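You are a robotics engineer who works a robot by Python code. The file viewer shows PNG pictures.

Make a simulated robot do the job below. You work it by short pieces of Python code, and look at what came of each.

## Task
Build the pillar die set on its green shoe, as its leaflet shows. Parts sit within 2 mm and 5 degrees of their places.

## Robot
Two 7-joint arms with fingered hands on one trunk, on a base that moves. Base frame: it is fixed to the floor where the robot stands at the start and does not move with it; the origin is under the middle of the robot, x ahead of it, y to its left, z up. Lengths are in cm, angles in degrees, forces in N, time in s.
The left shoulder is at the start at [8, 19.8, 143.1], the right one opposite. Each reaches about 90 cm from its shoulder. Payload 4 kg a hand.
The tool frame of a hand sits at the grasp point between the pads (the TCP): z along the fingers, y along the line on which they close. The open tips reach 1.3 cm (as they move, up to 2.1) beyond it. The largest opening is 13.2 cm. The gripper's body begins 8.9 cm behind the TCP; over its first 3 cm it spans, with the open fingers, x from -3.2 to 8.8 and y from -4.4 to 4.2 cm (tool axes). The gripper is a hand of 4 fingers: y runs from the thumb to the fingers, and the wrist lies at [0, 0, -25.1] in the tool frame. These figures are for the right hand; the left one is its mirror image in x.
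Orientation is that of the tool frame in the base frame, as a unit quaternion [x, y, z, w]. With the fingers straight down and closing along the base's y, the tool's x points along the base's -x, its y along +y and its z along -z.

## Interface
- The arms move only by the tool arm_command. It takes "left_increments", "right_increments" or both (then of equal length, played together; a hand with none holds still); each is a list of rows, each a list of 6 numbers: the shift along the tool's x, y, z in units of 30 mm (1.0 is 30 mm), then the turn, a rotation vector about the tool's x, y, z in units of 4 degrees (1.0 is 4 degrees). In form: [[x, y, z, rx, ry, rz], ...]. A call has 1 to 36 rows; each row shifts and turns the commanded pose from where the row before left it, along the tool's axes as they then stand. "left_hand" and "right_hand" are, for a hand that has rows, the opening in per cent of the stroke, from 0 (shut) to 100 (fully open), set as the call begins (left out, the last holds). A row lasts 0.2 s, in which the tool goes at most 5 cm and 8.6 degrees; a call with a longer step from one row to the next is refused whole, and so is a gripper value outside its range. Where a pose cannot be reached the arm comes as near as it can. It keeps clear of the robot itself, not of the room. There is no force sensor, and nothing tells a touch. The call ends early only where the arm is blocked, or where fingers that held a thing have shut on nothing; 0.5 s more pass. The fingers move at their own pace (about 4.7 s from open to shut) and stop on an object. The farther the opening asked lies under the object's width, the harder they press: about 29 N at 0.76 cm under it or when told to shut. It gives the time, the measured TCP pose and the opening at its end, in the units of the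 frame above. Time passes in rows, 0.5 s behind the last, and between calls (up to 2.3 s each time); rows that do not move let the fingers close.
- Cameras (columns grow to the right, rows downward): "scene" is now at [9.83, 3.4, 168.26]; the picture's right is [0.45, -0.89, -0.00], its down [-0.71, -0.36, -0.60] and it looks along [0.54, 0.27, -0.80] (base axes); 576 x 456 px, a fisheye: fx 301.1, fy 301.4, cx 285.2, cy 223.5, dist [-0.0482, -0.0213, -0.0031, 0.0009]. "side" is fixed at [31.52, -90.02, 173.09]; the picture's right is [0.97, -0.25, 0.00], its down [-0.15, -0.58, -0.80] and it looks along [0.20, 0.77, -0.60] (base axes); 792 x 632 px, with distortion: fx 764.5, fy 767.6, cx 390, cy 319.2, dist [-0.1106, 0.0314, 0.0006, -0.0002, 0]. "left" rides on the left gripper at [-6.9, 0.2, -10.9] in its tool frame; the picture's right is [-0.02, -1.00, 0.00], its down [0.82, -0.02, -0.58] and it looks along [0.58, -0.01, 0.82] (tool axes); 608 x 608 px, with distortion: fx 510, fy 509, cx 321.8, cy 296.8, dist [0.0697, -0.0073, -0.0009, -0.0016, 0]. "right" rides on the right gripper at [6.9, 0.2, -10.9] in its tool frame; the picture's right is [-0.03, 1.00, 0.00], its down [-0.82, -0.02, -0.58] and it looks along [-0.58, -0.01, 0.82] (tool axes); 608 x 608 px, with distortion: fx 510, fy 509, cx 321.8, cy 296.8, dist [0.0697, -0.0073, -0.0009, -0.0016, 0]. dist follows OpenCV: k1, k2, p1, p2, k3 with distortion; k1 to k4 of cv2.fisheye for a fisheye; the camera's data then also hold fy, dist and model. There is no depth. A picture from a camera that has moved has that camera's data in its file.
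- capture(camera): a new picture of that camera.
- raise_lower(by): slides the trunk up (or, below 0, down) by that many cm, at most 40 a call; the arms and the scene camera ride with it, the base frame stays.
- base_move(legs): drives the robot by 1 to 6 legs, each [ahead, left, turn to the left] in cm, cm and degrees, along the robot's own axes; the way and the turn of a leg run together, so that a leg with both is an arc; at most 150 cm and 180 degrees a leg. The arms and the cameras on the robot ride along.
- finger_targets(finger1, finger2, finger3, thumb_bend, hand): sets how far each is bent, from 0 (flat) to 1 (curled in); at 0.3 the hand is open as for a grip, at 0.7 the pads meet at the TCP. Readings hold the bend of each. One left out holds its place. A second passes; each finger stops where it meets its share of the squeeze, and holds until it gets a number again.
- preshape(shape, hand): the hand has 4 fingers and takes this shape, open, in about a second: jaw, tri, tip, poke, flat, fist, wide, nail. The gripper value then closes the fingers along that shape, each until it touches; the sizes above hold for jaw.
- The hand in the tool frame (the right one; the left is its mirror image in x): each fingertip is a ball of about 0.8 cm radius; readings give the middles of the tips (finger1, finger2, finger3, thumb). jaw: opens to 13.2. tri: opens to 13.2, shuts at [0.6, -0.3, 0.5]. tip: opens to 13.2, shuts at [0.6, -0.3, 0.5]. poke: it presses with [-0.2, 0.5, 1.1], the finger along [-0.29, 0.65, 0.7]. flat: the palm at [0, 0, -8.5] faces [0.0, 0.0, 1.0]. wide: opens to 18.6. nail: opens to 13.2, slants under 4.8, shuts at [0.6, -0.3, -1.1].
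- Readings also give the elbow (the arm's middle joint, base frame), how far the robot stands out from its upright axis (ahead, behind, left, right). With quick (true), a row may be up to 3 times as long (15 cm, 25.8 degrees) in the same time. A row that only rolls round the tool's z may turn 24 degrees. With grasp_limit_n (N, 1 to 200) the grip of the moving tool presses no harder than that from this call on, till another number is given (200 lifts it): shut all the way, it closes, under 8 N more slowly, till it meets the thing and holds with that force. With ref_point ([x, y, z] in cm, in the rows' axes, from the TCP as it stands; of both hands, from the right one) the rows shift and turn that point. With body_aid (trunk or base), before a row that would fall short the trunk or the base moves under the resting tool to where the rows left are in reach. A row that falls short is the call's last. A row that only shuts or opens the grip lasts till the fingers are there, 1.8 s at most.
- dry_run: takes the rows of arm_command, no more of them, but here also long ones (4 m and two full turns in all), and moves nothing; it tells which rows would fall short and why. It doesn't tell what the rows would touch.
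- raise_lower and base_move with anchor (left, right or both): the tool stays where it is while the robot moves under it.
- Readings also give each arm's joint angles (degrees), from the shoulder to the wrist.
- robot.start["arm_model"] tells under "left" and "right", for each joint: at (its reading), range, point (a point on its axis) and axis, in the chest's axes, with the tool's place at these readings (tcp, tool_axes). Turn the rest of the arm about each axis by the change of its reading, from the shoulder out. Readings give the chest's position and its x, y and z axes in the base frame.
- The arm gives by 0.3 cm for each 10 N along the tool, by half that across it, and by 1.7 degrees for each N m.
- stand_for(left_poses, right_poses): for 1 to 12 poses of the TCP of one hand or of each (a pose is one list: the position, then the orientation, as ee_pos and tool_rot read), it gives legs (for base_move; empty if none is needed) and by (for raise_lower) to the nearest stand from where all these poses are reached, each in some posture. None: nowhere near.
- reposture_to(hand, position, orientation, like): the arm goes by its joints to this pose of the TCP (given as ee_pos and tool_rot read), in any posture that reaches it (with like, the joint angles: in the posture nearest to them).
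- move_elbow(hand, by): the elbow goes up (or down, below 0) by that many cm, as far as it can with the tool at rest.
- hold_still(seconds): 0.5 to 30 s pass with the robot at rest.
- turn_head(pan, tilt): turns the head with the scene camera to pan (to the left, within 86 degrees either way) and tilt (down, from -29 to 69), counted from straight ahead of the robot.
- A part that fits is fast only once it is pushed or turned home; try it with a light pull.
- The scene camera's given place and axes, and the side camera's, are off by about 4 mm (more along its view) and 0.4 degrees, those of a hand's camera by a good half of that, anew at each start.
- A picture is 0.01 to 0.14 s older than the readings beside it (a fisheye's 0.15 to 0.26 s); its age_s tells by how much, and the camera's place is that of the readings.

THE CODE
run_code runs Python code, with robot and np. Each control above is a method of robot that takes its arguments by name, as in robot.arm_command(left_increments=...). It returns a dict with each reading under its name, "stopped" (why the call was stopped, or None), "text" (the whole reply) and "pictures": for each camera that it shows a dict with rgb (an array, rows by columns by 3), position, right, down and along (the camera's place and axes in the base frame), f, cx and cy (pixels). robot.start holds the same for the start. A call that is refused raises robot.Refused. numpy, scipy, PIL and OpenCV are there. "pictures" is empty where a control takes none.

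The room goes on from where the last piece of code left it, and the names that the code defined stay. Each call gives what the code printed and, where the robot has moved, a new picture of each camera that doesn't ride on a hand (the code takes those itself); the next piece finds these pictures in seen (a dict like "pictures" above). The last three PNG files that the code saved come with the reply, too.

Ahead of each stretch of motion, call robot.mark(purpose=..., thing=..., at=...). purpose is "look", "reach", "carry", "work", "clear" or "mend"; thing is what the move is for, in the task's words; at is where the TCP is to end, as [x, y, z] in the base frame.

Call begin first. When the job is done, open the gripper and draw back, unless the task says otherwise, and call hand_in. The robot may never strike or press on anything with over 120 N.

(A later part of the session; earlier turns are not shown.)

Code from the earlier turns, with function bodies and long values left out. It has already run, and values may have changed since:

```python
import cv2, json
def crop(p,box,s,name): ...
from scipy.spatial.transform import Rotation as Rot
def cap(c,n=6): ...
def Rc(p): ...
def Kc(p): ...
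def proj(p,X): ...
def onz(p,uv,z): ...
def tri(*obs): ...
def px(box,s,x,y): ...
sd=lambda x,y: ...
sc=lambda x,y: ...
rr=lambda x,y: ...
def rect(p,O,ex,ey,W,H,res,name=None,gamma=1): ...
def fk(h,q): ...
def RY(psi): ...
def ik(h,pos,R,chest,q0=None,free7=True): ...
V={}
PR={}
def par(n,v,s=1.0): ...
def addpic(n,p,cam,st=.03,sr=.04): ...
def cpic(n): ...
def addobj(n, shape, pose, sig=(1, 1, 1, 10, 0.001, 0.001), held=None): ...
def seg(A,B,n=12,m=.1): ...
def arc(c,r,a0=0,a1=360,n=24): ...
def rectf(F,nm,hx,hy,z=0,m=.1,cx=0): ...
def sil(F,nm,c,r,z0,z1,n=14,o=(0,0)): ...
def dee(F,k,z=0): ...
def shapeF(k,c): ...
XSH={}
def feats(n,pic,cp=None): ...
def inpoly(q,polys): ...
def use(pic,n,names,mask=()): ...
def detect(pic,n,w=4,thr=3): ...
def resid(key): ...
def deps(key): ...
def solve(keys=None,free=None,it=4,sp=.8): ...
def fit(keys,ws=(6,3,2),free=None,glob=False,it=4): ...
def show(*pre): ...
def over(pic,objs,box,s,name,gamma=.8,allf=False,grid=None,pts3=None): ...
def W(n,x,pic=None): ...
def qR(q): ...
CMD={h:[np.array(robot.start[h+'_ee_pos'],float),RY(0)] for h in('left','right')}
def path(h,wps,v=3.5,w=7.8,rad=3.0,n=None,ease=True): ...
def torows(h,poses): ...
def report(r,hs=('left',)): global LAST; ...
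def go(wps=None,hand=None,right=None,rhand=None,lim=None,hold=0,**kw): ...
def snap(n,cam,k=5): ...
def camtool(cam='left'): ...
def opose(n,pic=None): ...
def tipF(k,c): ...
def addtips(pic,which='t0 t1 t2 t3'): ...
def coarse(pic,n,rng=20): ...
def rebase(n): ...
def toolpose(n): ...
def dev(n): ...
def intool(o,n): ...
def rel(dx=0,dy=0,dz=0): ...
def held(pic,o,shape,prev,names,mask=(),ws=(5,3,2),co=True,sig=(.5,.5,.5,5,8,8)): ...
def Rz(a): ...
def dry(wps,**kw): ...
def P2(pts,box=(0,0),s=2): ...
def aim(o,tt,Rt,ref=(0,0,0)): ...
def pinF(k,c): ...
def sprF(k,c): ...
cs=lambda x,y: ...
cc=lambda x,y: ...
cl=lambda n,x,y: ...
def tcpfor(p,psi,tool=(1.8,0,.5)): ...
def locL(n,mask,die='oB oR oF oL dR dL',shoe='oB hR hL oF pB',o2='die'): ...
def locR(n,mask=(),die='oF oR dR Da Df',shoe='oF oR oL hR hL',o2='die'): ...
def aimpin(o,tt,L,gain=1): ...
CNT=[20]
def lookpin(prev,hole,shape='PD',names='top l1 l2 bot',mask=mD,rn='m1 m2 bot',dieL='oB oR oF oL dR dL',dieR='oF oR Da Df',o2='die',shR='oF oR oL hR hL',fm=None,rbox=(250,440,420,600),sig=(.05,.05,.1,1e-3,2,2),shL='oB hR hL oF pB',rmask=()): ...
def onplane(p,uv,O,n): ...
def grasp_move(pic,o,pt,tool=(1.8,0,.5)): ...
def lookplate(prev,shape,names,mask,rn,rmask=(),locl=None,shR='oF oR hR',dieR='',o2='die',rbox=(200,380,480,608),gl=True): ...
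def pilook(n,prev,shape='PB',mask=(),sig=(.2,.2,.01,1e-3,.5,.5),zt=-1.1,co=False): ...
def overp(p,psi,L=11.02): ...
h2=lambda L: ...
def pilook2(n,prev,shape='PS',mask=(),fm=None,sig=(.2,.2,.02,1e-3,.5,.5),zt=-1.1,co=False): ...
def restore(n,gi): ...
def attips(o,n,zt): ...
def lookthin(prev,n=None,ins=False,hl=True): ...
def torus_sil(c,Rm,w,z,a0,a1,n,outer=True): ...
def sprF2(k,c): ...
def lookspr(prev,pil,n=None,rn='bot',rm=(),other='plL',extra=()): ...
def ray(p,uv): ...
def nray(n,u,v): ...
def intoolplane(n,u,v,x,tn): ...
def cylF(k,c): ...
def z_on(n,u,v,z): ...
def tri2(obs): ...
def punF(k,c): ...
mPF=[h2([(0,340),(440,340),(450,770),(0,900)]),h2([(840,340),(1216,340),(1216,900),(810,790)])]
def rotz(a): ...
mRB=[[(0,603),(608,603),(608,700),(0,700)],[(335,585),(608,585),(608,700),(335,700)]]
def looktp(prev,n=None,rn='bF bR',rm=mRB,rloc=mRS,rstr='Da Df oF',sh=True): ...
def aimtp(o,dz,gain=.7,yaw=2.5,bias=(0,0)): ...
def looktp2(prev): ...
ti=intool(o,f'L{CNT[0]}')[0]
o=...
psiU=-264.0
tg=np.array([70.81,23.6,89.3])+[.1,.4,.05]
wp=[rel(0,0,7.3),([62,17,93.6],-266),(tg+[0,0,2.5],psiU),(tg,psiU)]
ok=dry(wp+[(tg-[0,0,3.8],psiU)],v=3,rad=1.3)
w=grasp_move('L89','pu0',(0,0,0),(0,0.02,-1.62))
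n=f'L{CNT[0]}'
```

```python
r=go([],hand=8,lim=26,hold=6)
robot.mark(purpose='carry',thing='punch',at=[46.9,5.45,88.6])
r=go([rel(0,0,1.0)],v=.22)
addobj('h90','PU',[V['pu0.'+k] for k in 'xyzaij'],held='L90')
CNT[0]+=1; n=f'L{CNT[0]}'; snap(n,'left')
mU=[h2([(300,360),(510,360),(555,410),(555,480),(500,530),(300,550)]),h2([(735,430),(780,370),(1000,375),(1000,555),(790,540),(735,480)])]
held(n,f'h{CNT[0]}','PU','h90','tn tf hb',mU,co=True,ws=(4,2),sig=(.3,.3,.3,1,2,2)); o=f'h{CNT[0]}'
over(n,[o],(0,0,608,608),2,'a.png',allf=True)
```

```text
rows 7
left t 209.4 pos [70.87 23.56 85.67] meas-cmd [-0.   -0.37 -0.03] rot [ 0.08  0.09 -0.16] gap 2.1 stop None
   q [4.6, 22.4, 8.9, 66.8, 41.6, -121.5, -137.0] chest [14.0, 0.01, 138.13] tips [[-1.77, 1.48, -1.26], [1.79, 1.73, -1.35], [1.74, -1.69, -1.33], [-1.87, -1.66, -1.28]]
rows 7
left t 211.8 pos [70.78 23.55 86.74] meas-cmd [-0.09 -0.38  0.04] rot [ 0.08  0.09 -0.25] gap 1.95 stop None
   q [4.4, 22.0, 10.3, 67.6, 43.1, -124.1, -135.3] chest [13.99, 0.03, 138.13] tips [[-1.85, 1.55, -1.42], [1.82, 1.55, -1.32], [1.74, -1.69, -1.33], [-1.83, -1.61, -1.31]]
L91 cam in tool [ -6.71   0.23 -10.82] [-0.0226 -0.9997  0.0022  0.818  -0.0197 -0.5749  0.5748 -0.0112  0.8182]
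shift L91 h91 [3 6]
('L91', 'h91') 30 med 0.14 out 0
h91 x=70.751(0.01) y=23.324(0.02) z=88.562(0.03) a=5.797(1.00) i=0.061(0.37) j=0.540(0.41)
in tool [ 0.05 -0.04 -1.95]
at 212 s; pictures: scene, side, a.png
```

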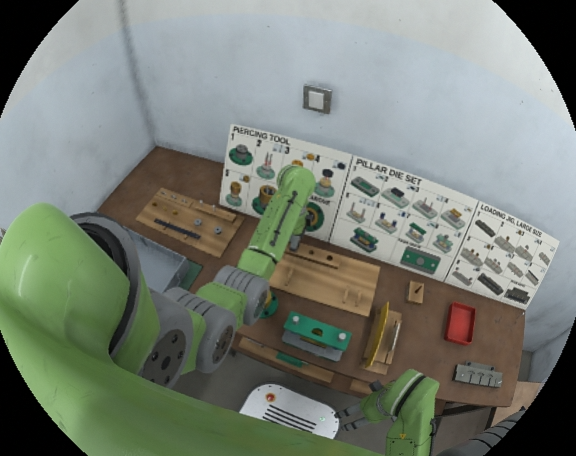

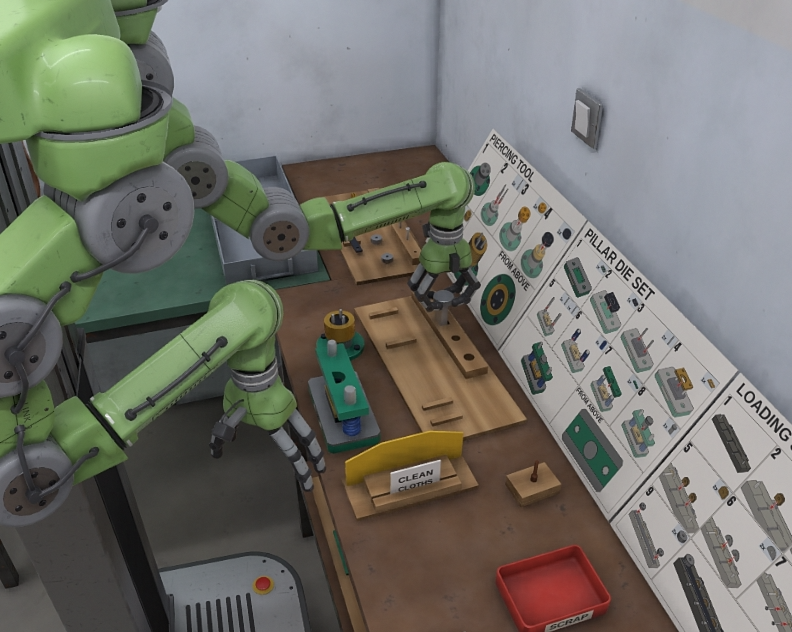

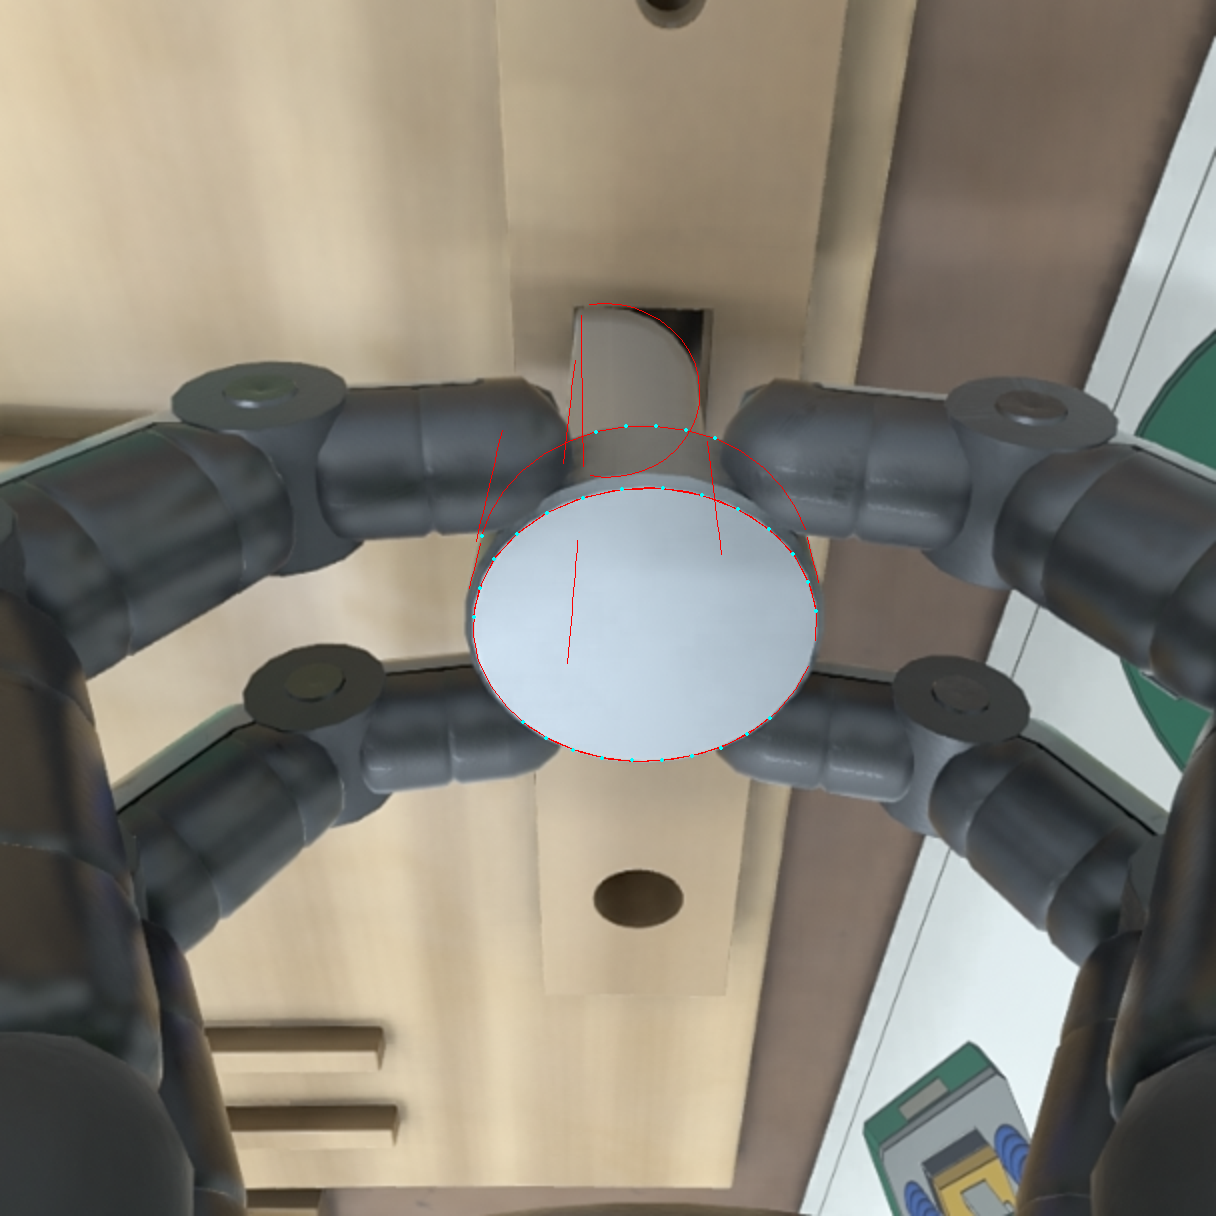

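```python
for k_,v_ in dict(x=47.14,y=5.46,z=88.585,a=2.65,i=0,j=0).items(): V['tp.'+k_]=v_
hD=W('tp',[-.253,0,0]); psiD=2.65-270+.1
tc=tcpfor(hD+[0,0,.7],psiD,(.05,0,4.47))+np.array([.12,.42,.03])
wp=[rel(0,0,4),([54,11,94.7],psiD),(tc+[0,0,.9],psiD),(tc,psiD)]
kwc=dict(v=1.9,rad=1.8)
ok=dry(wp,**kwc); print(ok,tc)
print([ (j_['at'],j_['range']) for j_ in (robot.start['arm_model']['left']['joints'] if 'joints' in robot.start['arm_model']['left'] else [])])
if ok:
    r=go(wp,**kwc)
    CNT[0]+=1; n=CNT[0]; snap(f'L{n}','left'); snap(f'R{n}','right')
    held(f'L{n}',f'h{n}','PU',o,'tn tf hb',mU,co=False,ws=(4,2),sig=(.3,.3,.3,1,2,2)); o=f'h{n}'
    over(f'L{n}',[o,'tp','plL','plR'],(0,0,608,608),2,'a.png',allf=True); over(f'R{n}',['tp',o],(260,500,440,608),7,'b.png',allf=True)
```

```text
True [47.    5.92 93.78]
[]
rows 20
left t 216.8 pos [46.93  5.77 93.81] meas-cmd [-0.07 -0.15  0.03] rot [0.24 0.09 0.  ] gap 1.97 stop None
   q [-29.4, -33.6, 52.3, 95.3, 63.1, -151.7, -84.5] chest [13.77, 0.1, 138.49] tips [[-1.81, 1.53, -1.29], [1.82, 1.55, -1.32], [1.82, -1.71, -1.4], [-1.83, -1.61, -1.31]]
L92 cam in tool [ -6.73   0.17 -10.75] [-0.027  -0.9996  0.0004  0.816  -0.0222 -0.5776  0.5774 -0.0153  0.8163]
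R92 cam in tool [  6.93   0.16 -11.02] [-0.0271  0.9996  0.0009 -0.8151 -0.0215 -0.5789 -0.5787 -0.0164  0.8154]
('L92', 'h92') 30 med 0.16 out 0
h92 x=46.984(0.01) y=5.562(0.02) z=95.597(0.03) a=3.050(1.00) i=-0.679(0.39) j=-0.242(0.44)
in tool [ 0.03 -0.03 -1.96]
at 217 s; pictures: scene, side, a.png, b.png
```

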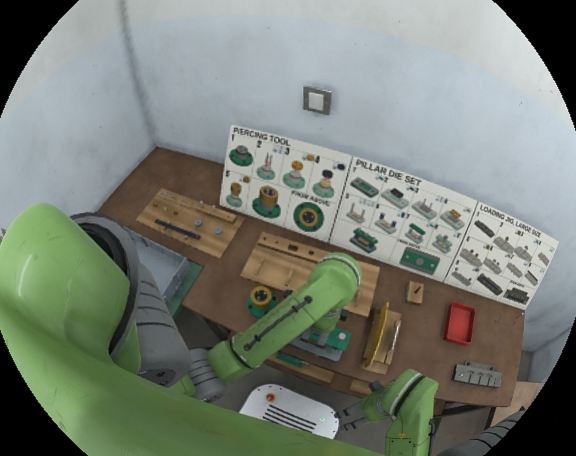

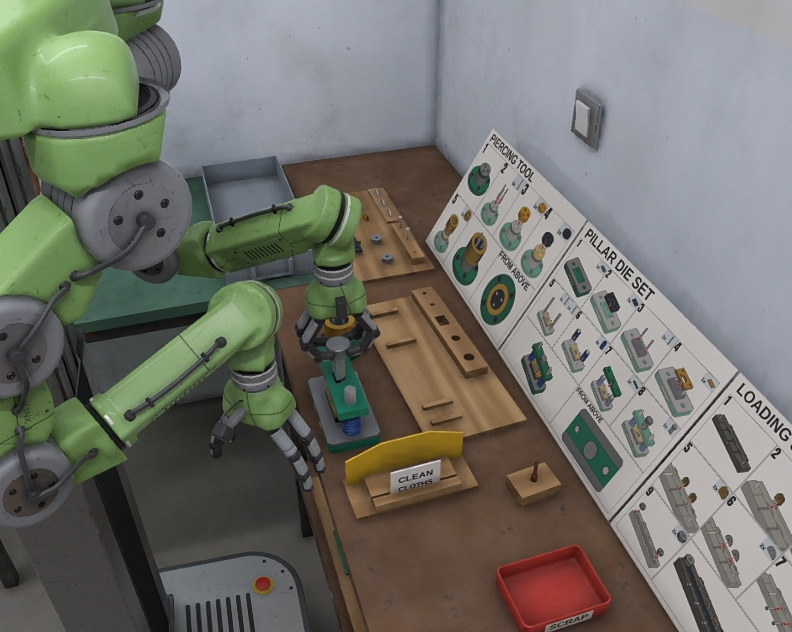

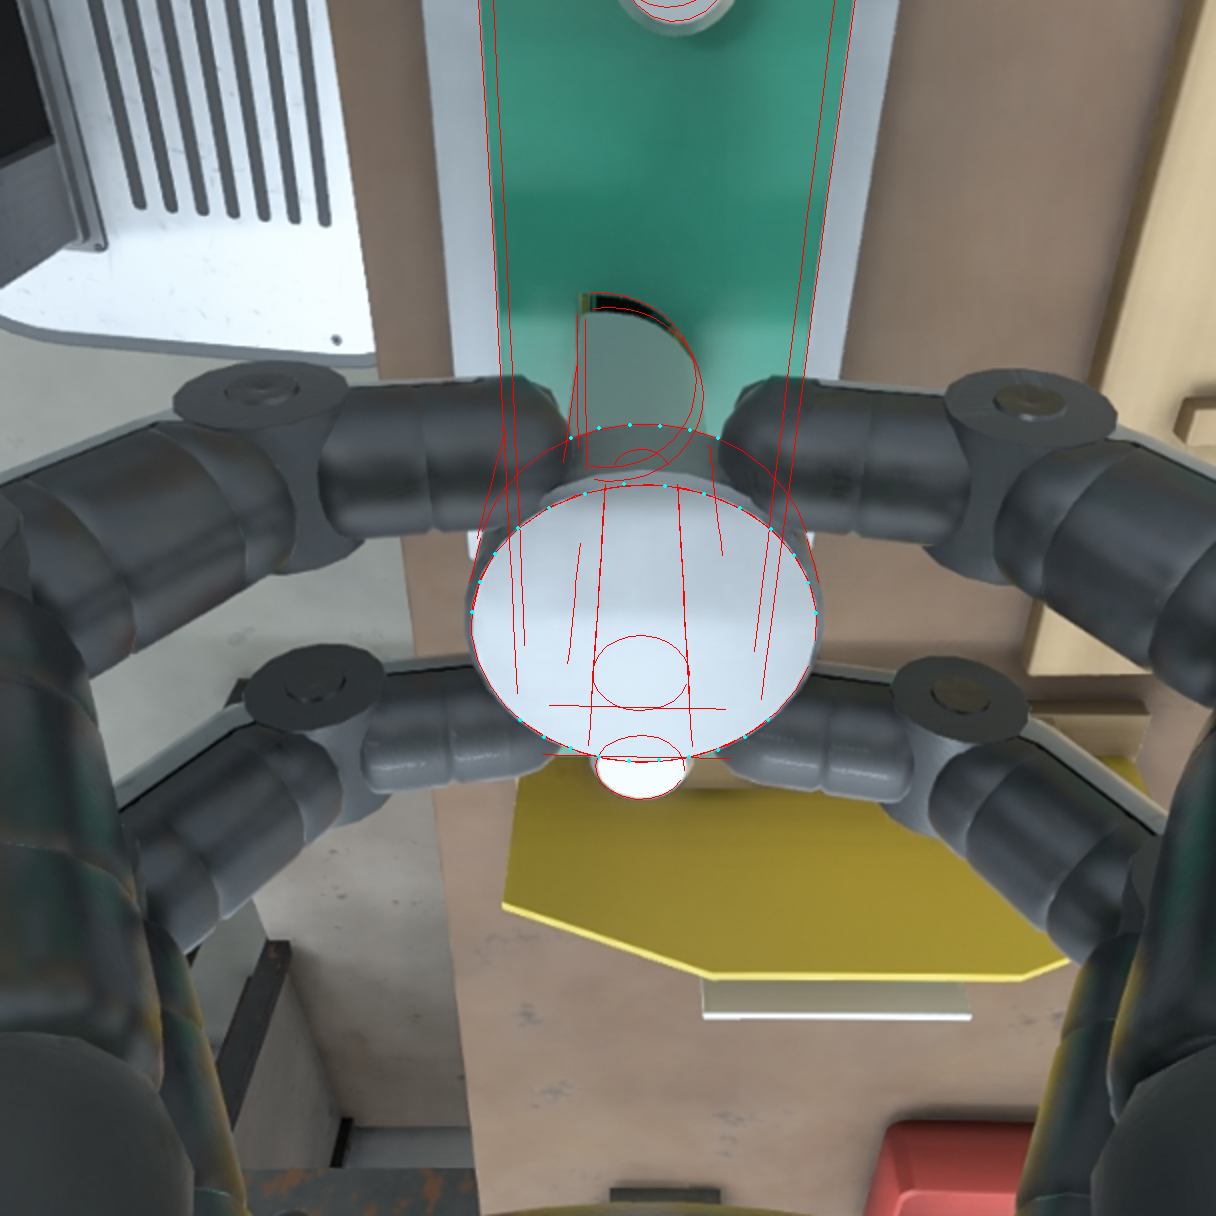

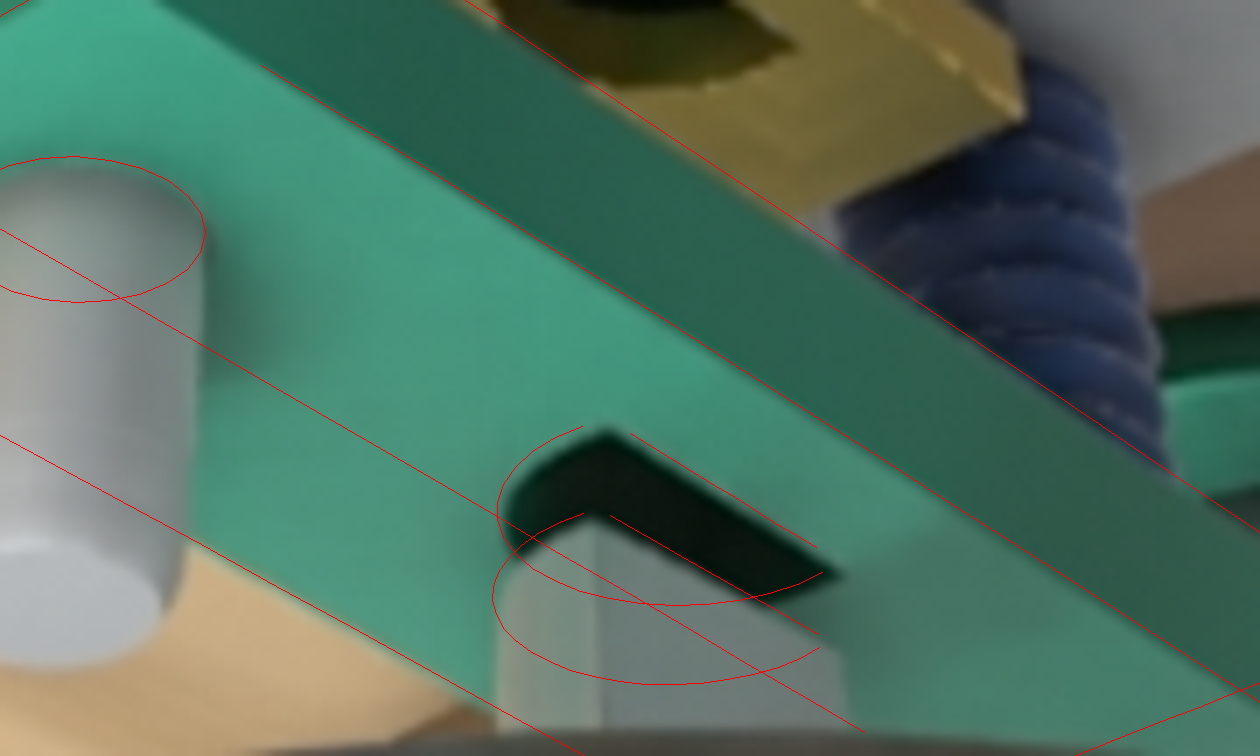

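```python
def punF2(k,c):
    g=lambda s:V[k+'.'+s]; F=punF(k,c); ch=g('ch'); Dr,Df,Dx=g('Dr')-ch,g('Df')+ch,g('Dx'); yc=np.sqrt(Dr**2-(Df-Dx)**2); a0=np.degrees(np.arctan2(yc,Df-Dx))
    F['bf']=np.c_[np.full(12,Df),np.linspace(-yc+.15,yc-.15,12),np.full(12,-g('L'))]
    F['ba']=arc((Dx,0,-g('L')),Dr,-a0+5,a0-5,24); F['baL']=arc((Dx,0,-g('L')),Dr,25,a0-5,14); F['baR']=arc((Dx,0,-g('L')),Dr,-a0+5,-65,7)
    yc=np.sqrt(g('Dr')**2-(g('Df')-Dx)**2); zs=np.linspace(-3.2,-g('L')+.4,14)
    for nm,s in(('dL',1),('dR',-1)): F[nm]=np.c_[0*zs+g('Df'),0*zs+s*yc,zs]
    G={}; sil(G,'r',np.array(c)-[Dx,0,0],g('Dr'),-3.2,-g('L')+.4,14); F['rs']=max(G.values(),key=lambda p:p[0,0])+[Dx,0,0]
    return F
XSH['PU']=punF2; par('PU.ch',.06,.04); par('PU.L',6.42,.03); par('PU.Dr',1.5,.02); par('PU.Df',-.95,.02); par('PU.Dx',-.55,.02)
for k_ in('rt','r','h'): par('PU.'+k_,V['PU.'+k_],.004)
mHd=[h2([(465,640),(490,520),(560,430),(640,416),(730,430),(800,520),(826,640),(760,735),(640,770),(520,735)])]
mUF=mU+[h2([(0,450),(170,360),(520,360),(560,740),(130,950),(0,950)]),h2([(760,360),(1216,360),(1216,950),(1080,950),(720,760)])]
def lookpu(prev,n=None,shape=False,ins=0):
    if n is None:
        CNT[0]+=1; n=CNT[0]; snap(f'L{n}','left'); snap(f'R{n}','right')
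    l,r_,o=f'L{n}',f'R{n}',f'h{n}'
    use(l,'tp','oF oB',mUF+mHd); use(l,'plL','top'); use(l,'plR','top',mUF+mHd); use(l,'shoe','oF oB',mUF+mHd); kl=[(l,k) for k in(('tp','plL','plR','shoe') if ins<2 else ('tp','plL','plR'))]
    fit(kl,(6,3,2),[l])
    kr=locR(r_,[[(240,415),(308,415),(308,560),(240,560)],[(378,503),(425,503),(440,608),(378,608)]],'','oF oR'+(' oL' if ins<2 else ''),'str'); use(r_,'tp','bR oR oF bF',[mRB[0]]+([[(345,400),(608,400),(608,700),(345,700)]] if ins>1 else [])); kr.append((r_,'tp')); fit(kr,(3,2),[r_])
    if prev!=o: held(l,o,'PU',prev,'tn tf hb',mU,co=False,ws=(4,2),sig=(.1,.1,.1,1,1,1))
    use(l,o,'tn tf hb dL'+(' baL' if not ins else ''),mU); ks=kl+kr+[(l,o)]
    if not ins: use(r_,o,'bf baR dL dR rs',[mRB[0]]); ks.append((r_,o))
    fit(ks,(4,3,2),[o,l,r_]+(['PU','tp'] if shape else [])); show(o); dev(l)
    if shape: show('PU'); show('tp')
    t,R=opose('tp'); print('foot in plate',R.T@(W(o,[0,0,-V['PU.L']])-t)-[-.253,0,0],'head',R.T@(W(o,[0,0,-V['PU.h']])-t)-[-.253,0,0],'yaw',V[o+'.a']-V['tp.a'],'in tool',intool(o,l)[0])
    over(l,[o,'tp'],(220,110,430,400),4,'a.png'); over(r_,['tp',o],(260,500,440,608),7,'b.png'); return o
o=lookpu(o,92,shape=True)
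```

```text
('L92', 'tp') 11 med 0.32 out 0
('L92', 'plL') 5 med 0.30 out 0
('L92', 'plR') 12 med 0.19 out 0
('L92', 'shoe') 16 med 0.27 out 0
('R92', 'shoe') 28 med 0.11 out 0
('R92', 'shoe') 28 med 0.11 out 0
('R92', 'tp') 51 med 0.17 out 0
('L92', 'tp') 11 med 0.25 out 0
('L92', 'plL') 5 med 0.04 out 0
('L92', 'plR') 12 med 0.10 out 0
('L92', 'shoe') 16 med 0.29 out 0
('R92', 'shoe') 28 med 0.15 out 0
('R92', 'tp') 51 med 0.15 out 2
('L92', 'h92') 58 med 0.23 out 3
('R92', 'h92') 28 med 0.21 out 0
h92 x=46.958(0.01) y=5.571(0.02) z=95.631(0.02) a=4.655(0.50) i=-0.967(0.22) j=-0.128(0.19)
L92 true-cmd [-0.09 -0.3  -0.09] [0.27 0.25 0.15]
PU rt=1.897(0.00) r=1.987(0.00) h=1.220(0.00) Dr=1.514(0.02) Dx=-0.550(0.02) Df=-0.946(0.01) v=4.300(0.00) L=6.428(0.03) ch=0.038(0.02)
tp x=47.121(0.01) y=5.477(0.04) z=88.601(0.03) a=2.716(0.20) i=0.114(0.22) j=0.081(0.34)
foot in plate [ 0.1  -0.01  0.6 ] head [0.09 0.09 5.81] yaw 1.9387027255468006 in tool [ 0.04 -0.03 -1.93]
at 217 s; pictures: a.png, b.png
```

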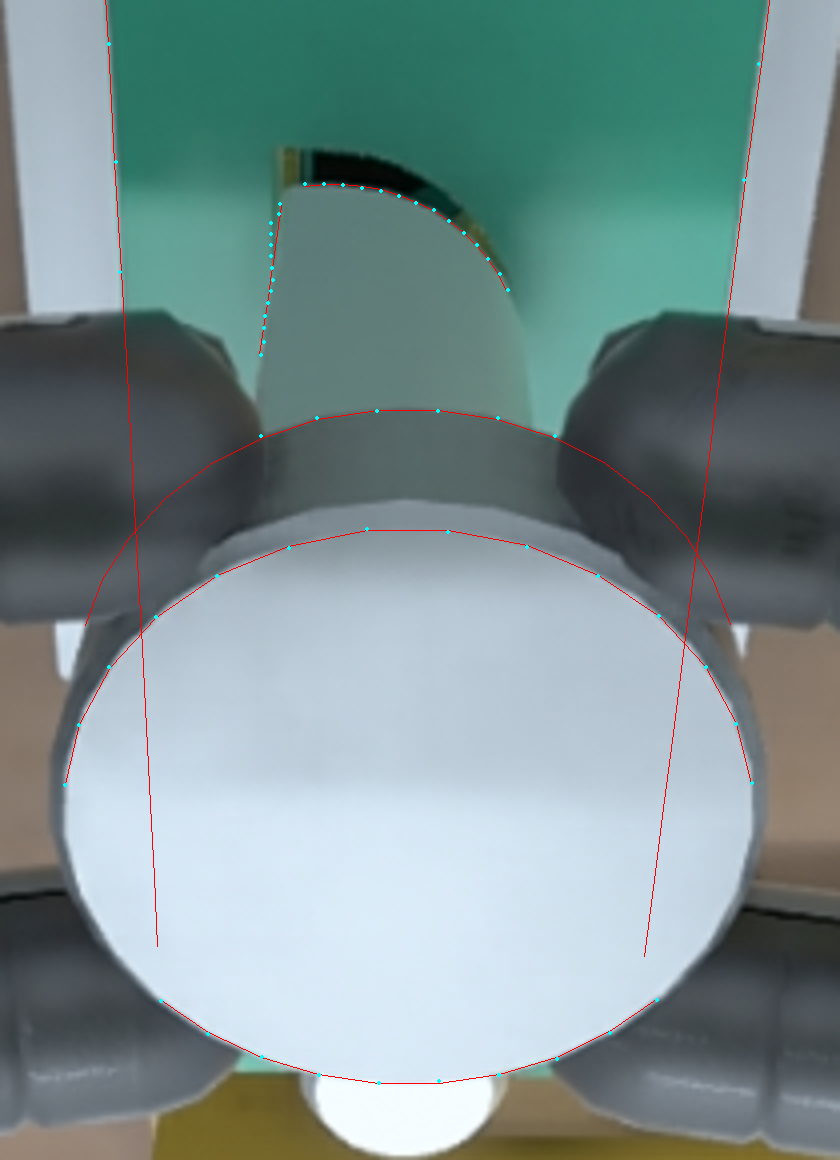

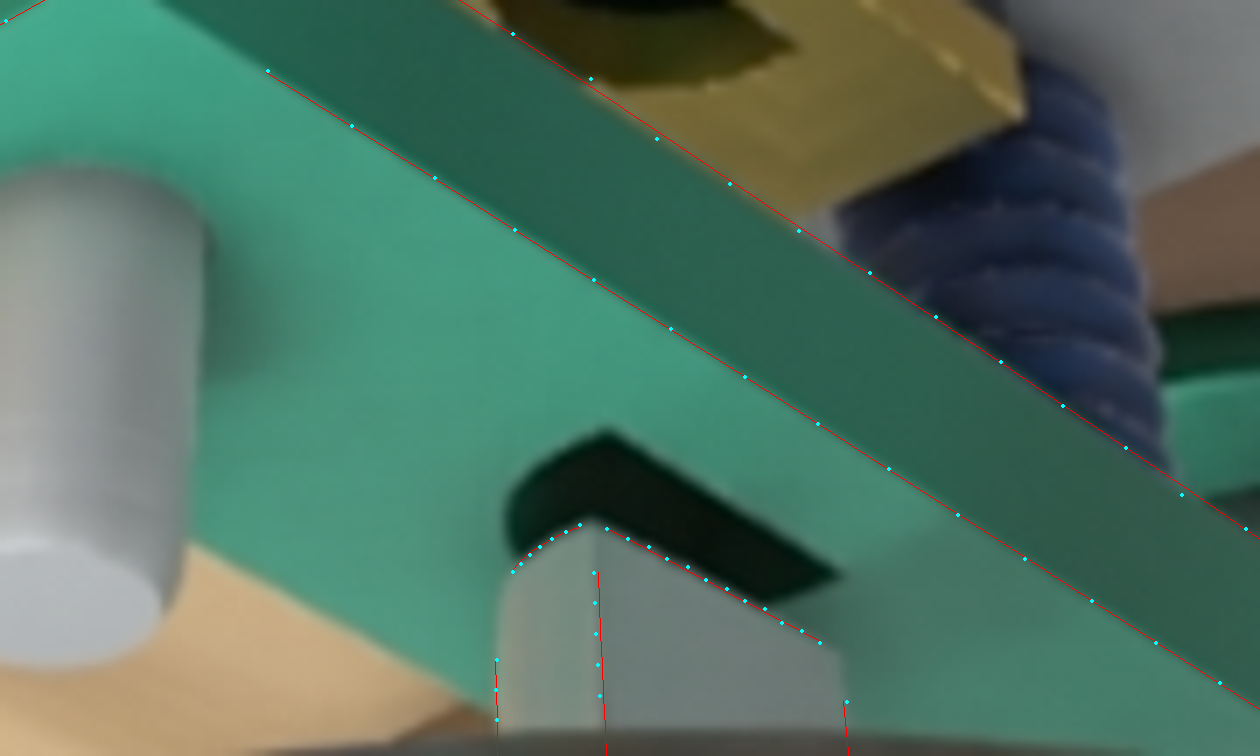

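```python
def hullmask(pic,o,d=2.5):
    a=np.radians(np.linspace(-105,105,30)); ring_=np.c_[V['PU.Dx']+V['PU.Dr']*np.cos(a),V['PU.Dr']*np.sin(a)]
    X=np.array([W(o,[x,y,z]) for z in(-1.2,-V['PU.L']) for x,y in ring_]); uv=proj(cpic(pic),X)
    uv=np.vstack([uv+d*np.array([np.cos(t),np.sin(t)]) for t in np.linspace(0,6.28,9)]); return [tuple(p) for p in cv2.convexHull(uv.astype(np.float32))[:,0]]
def refine(n,o,extra=(),free=('tp',)):
    l,r_=f'L{n}',f'R{n}'
    use(l,'tp','oF oB Da',mUF+mHd+[hullmask(l,o)]); use(r_,'tp','bR oR oF Da Df',[mRB[0],hullmask(r_,o)])
    use(l,o,'tn tf hb dL baL rs',mU+[[(280,162),(295,162),(295,178),(280,178)]]+[h2([(690,425),(760,425),(760,600),(690,600)])])
    PR[o+'.a']=(V[o+'.a'],3); PR[o+'.i']=(V[o+'.i'],2); PR[o+'.j']=(V[o+'.j'],2)
    ks=[(l,k) for k in('tp','plL','plR','shoe',o)]+[(r_,k) for k in('shoe','tp',o)]+list(extra)
    fit(ks,(2,2),[o,l,r_]+list(free)); show(o); show('tp')
    t,R=opose('tp'); c=[(V['TP.Dx']+V['TP.Dr']+V['TP.Df'])/2-(V['PU.Dx']+V['PU.Dr']+V['PU.Df'])/2,0,0]
    print('centre',c[0],'foot in plate',R.T@(W(o,[0,0,-V['PU.L']])-t)-c,'head',R.T@(W(o,[0,0,-V['PU.h']])-t)-c,'yaw',V[o+'.a']-V['tp.a'])
    over(l,[o,'tp'],(270,135,370,225),10,'a.png'); over(r_,['tp',o],(315,550,395,608),12,'b.png'); return np.array(c)
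cD=refine(92,o,[('R89','tp'),('R89','shoe')],('tp','PU','R89')); show('PU')
```

```text
('L92', 'tp') 17 med 0.30 out 0
('L92', 'plL') 5 med 0.09 out 0
('L92', 'plR') 12 med 0.11 out 0
('L92', 'shoe') 16 med 0.30 out 0
('L92', 'h92') 54 med 0.18 out 0
('R92', 'shoe') 28 med 0.11 out 0
('R92', 'tp') 53 med 0.17 out 0
('R92', 'h92') 28 med 0.29 out 0
('R89', 'tp') 81 med 0.17 out 0
('R89', 'shoe') 28 med 0.12 out 0
h92 x=46.957(0.01) y=5.570(0.02) z=95.634(0.02) a=5.216(0.54) i=-0.976(0.22) j=-0.209(0.19)
tp x=47.116(0.01) y=5.458(0.01) z=88.619(0.02) a=2.675(0.14) i=0.136(0.12) j=-0.001(0.24)
centre -0.2578094230339718 foot in plate [0.12 0.01 0.59] head [0.11 0.11 5.8 ] yaw 2.541034101827813
PU rt=1.897(0.00) r=1.987(0.00) h=1.220(0.00) Dr=1.504(0.01) Dx=-0.559(0.02) Df=-0.937(0.01) v=4.300(0.00) L=6.429(0.03) ch=0.020(0.02)
at 217 s; pictures: a.png, b.png
```

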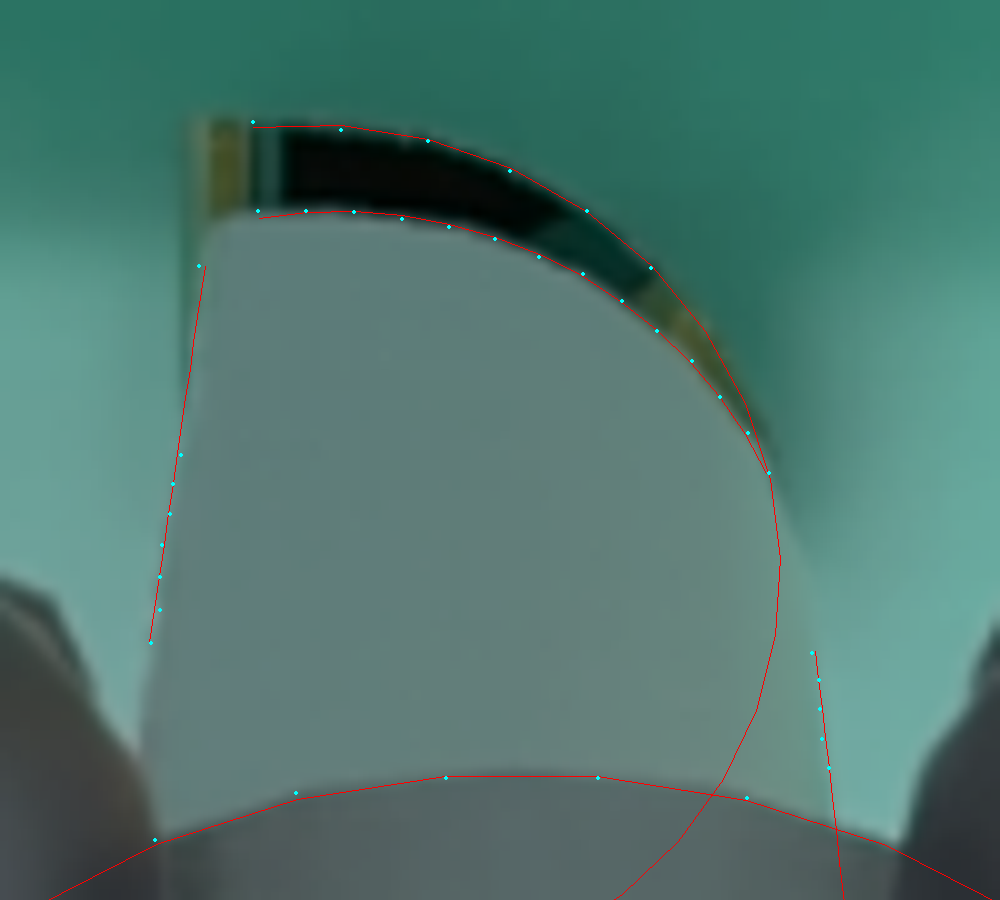

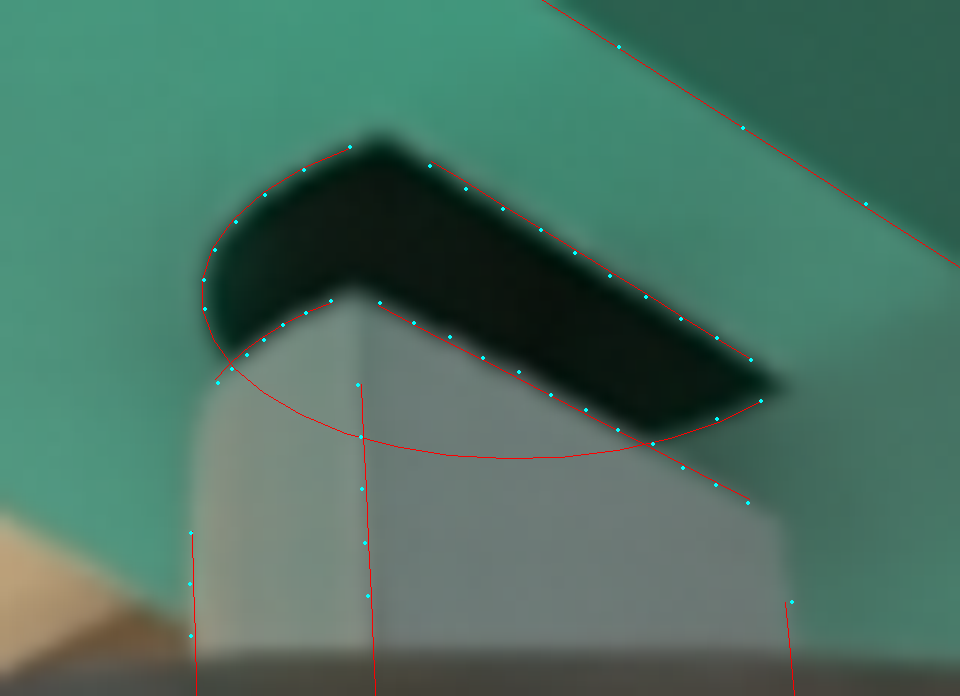

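```python
def aimpu(o,dz,g=1.,gt=.8,gy=.95):
    t,R=opose(o); M=Rot.from_rotvec(gt*np.cross(R[:,2],[0,0,1])).as_matrix(); R2=rotz((V['tp.a']-V[o+'.a'])*gy)@M@R
    f=W(o,[0,0,-V['PU.L']]); tt=W('tp',cD+[0,0,dz]); tt[:2]=f[:2]+g*(tt[:2]-f[:2]); return aim(o,tt,R2,(0,0,-V['PU.L']))
w=aimpu(o,.22); print(w[0]-CMD['left'][0])
r=go([w],v=.15,w=1)
import io,contextlib
def qlook(o):
    with contextlib.redirect_stdout(io.StringIO()): o=lookpu(o)
    b=io.StringIO()
    with contextlib.redirect_stdout(b): refine(CNT[0],o,free=())
    print('\n'.join(b.getvalue().splitlines()[-3:])); dev(f'L{CNT[0]}'); print('in tool',intool(o,f'L{CNT[0]}')[0]); return o
o=qlook(o)
```

```text
[-0.09 -0.08 -0.36]
rows 3
left t 217.9 pos [46.75  5.42 93.29] meas-cmd [-0.16 -0.42 -0.13] rot [0.02 0.51 0.32] gap 1.97 stop None
   q [-30.2, -33.1, 51.5, 94.4, 61.5, -150.2, -87.3] chest [13.92, -0.07, 138.92] tips [[-1.81, 1.53, -1.29], [1.82, 1.55, -1.32], [1.82, -1.71, -1.4], [-1.83, -1.61, -1.31]]
numpy/_core/fromnumeric.py:3860: RuntimeWarning: Mean of empty slice.
  return _methods._mean(a, axis=axis, dtype=dtype,
numpy/_core/_methods.py:144: RuntimeWarning: invalid value encountered in scalar divide
  ret = ret.dtype.type(ret / rcount)
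h93 x=46.796(0.01) y=5.366(0.01) z=95.216(0.01) a=3.025(0.36) i=-0.589(0.14) j=0.076(0.12)
tp x=47.116(0.01) y=5.458(0.01) z=88.619(0.02) a=2.675(0.14) i=0.136(0.12) j=-0.001(0.24)
centre -0.2578094230339718 foot in plate [-0.08 -0.14  0.17] head [-0.07 -0.08  5.38] yaw 0.34999421916492235
L93 true-cmd [-0.17 -0.41 -0.15] [-0.02  0.45  0.3 ]
in tool [ 0.04 -0.03 -1.95]
at 218 s; pictures: scene, side, a.png, b.png
```

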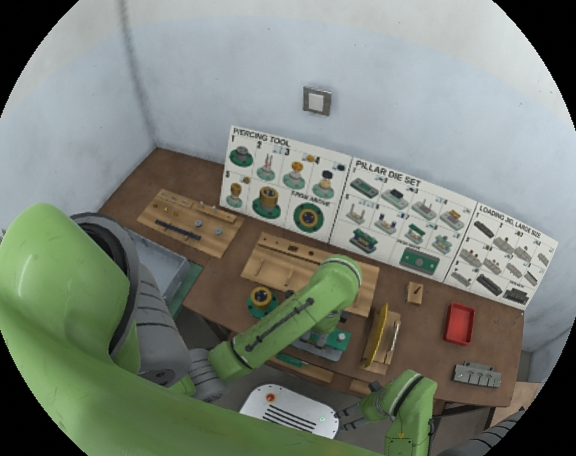

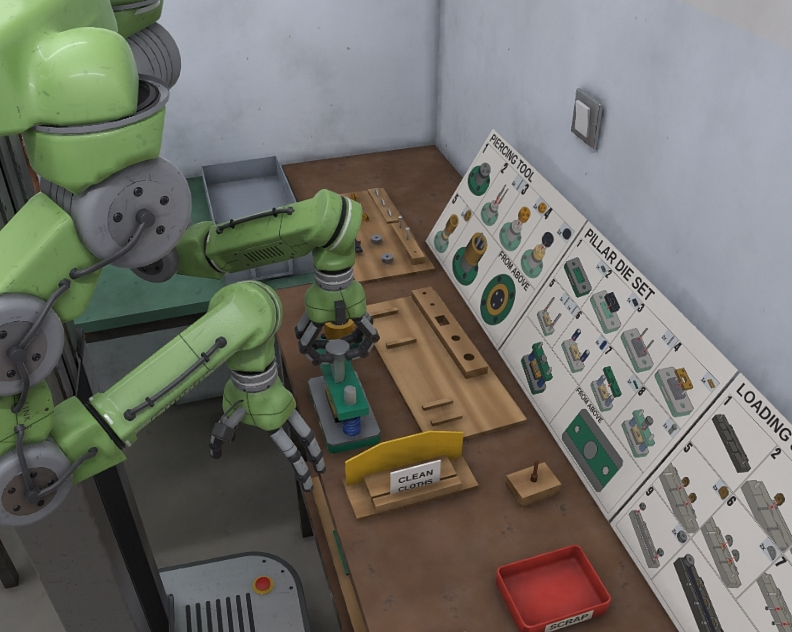

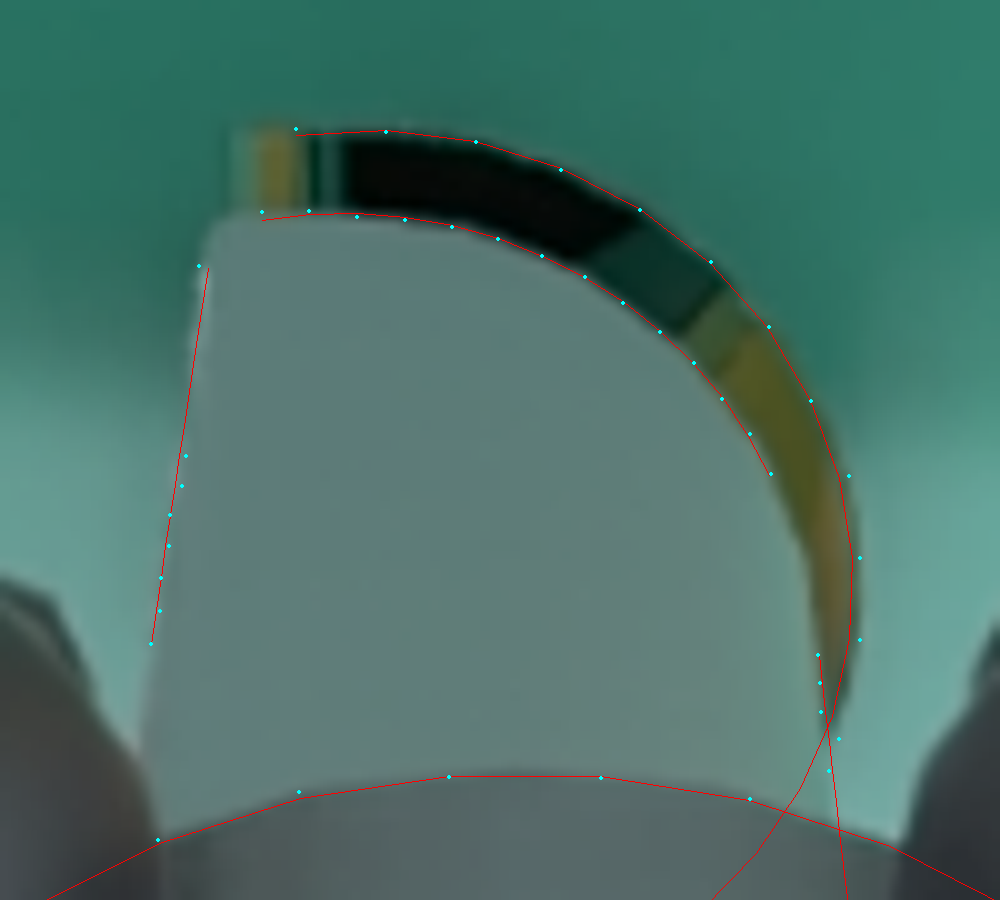

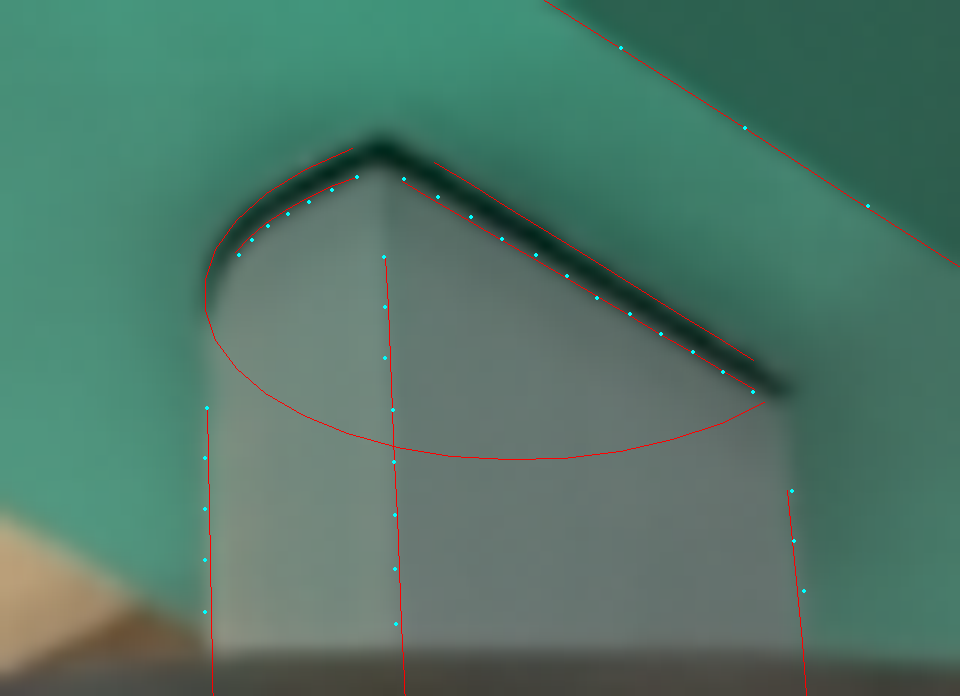

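```python
import warnings; warnings.filterwarnings('ignore')
r=go([rel(.055,.105,-.08)],v=.08)
o=qlook(o)
```

```text
rows 2
left t 218.8 pos [46.78  5.52 93.26] meas-cmd [-0.19 -0.42 -0.08] rot [0.02 0.35 0.31] gap 1.93 stop None
   q [-29.8, -32.8, 51.0, 94.5, 61.3, -150.0, -88.0] chest [13.92, -0.07, 138.92] tips [[-1.81, 1.53, -1.29], [1.82, 1.55, -1.32], [1.81, -1.72, -1.33], [-1.83, -1.61, -1.31]]
h94 x=46.944(0.01) y=5.513(0.01) z=95.107(0.01) a=3.043(0.36) i=-0.388(0.13) j=0.237(0.12)
tp x=47.116(0.01) y=5.458(0.01) z=88.619(0.02) a=2.675(0.14) i=0.136(0.12) j=-0.001(0.24)
centre -0.2578094230339718 foot in plate [0.06 0.02 0.06] head [0.08 0.07 5.27] yaw 0.36799606034533294
L94 true-cmd [-0.08 -0.35 -0.16] [0.13 0.47 0.26]
in tool [ 0.05 -0.04 -1.93]
at 219 s; pictures: scene, side, a.png, b.png
```

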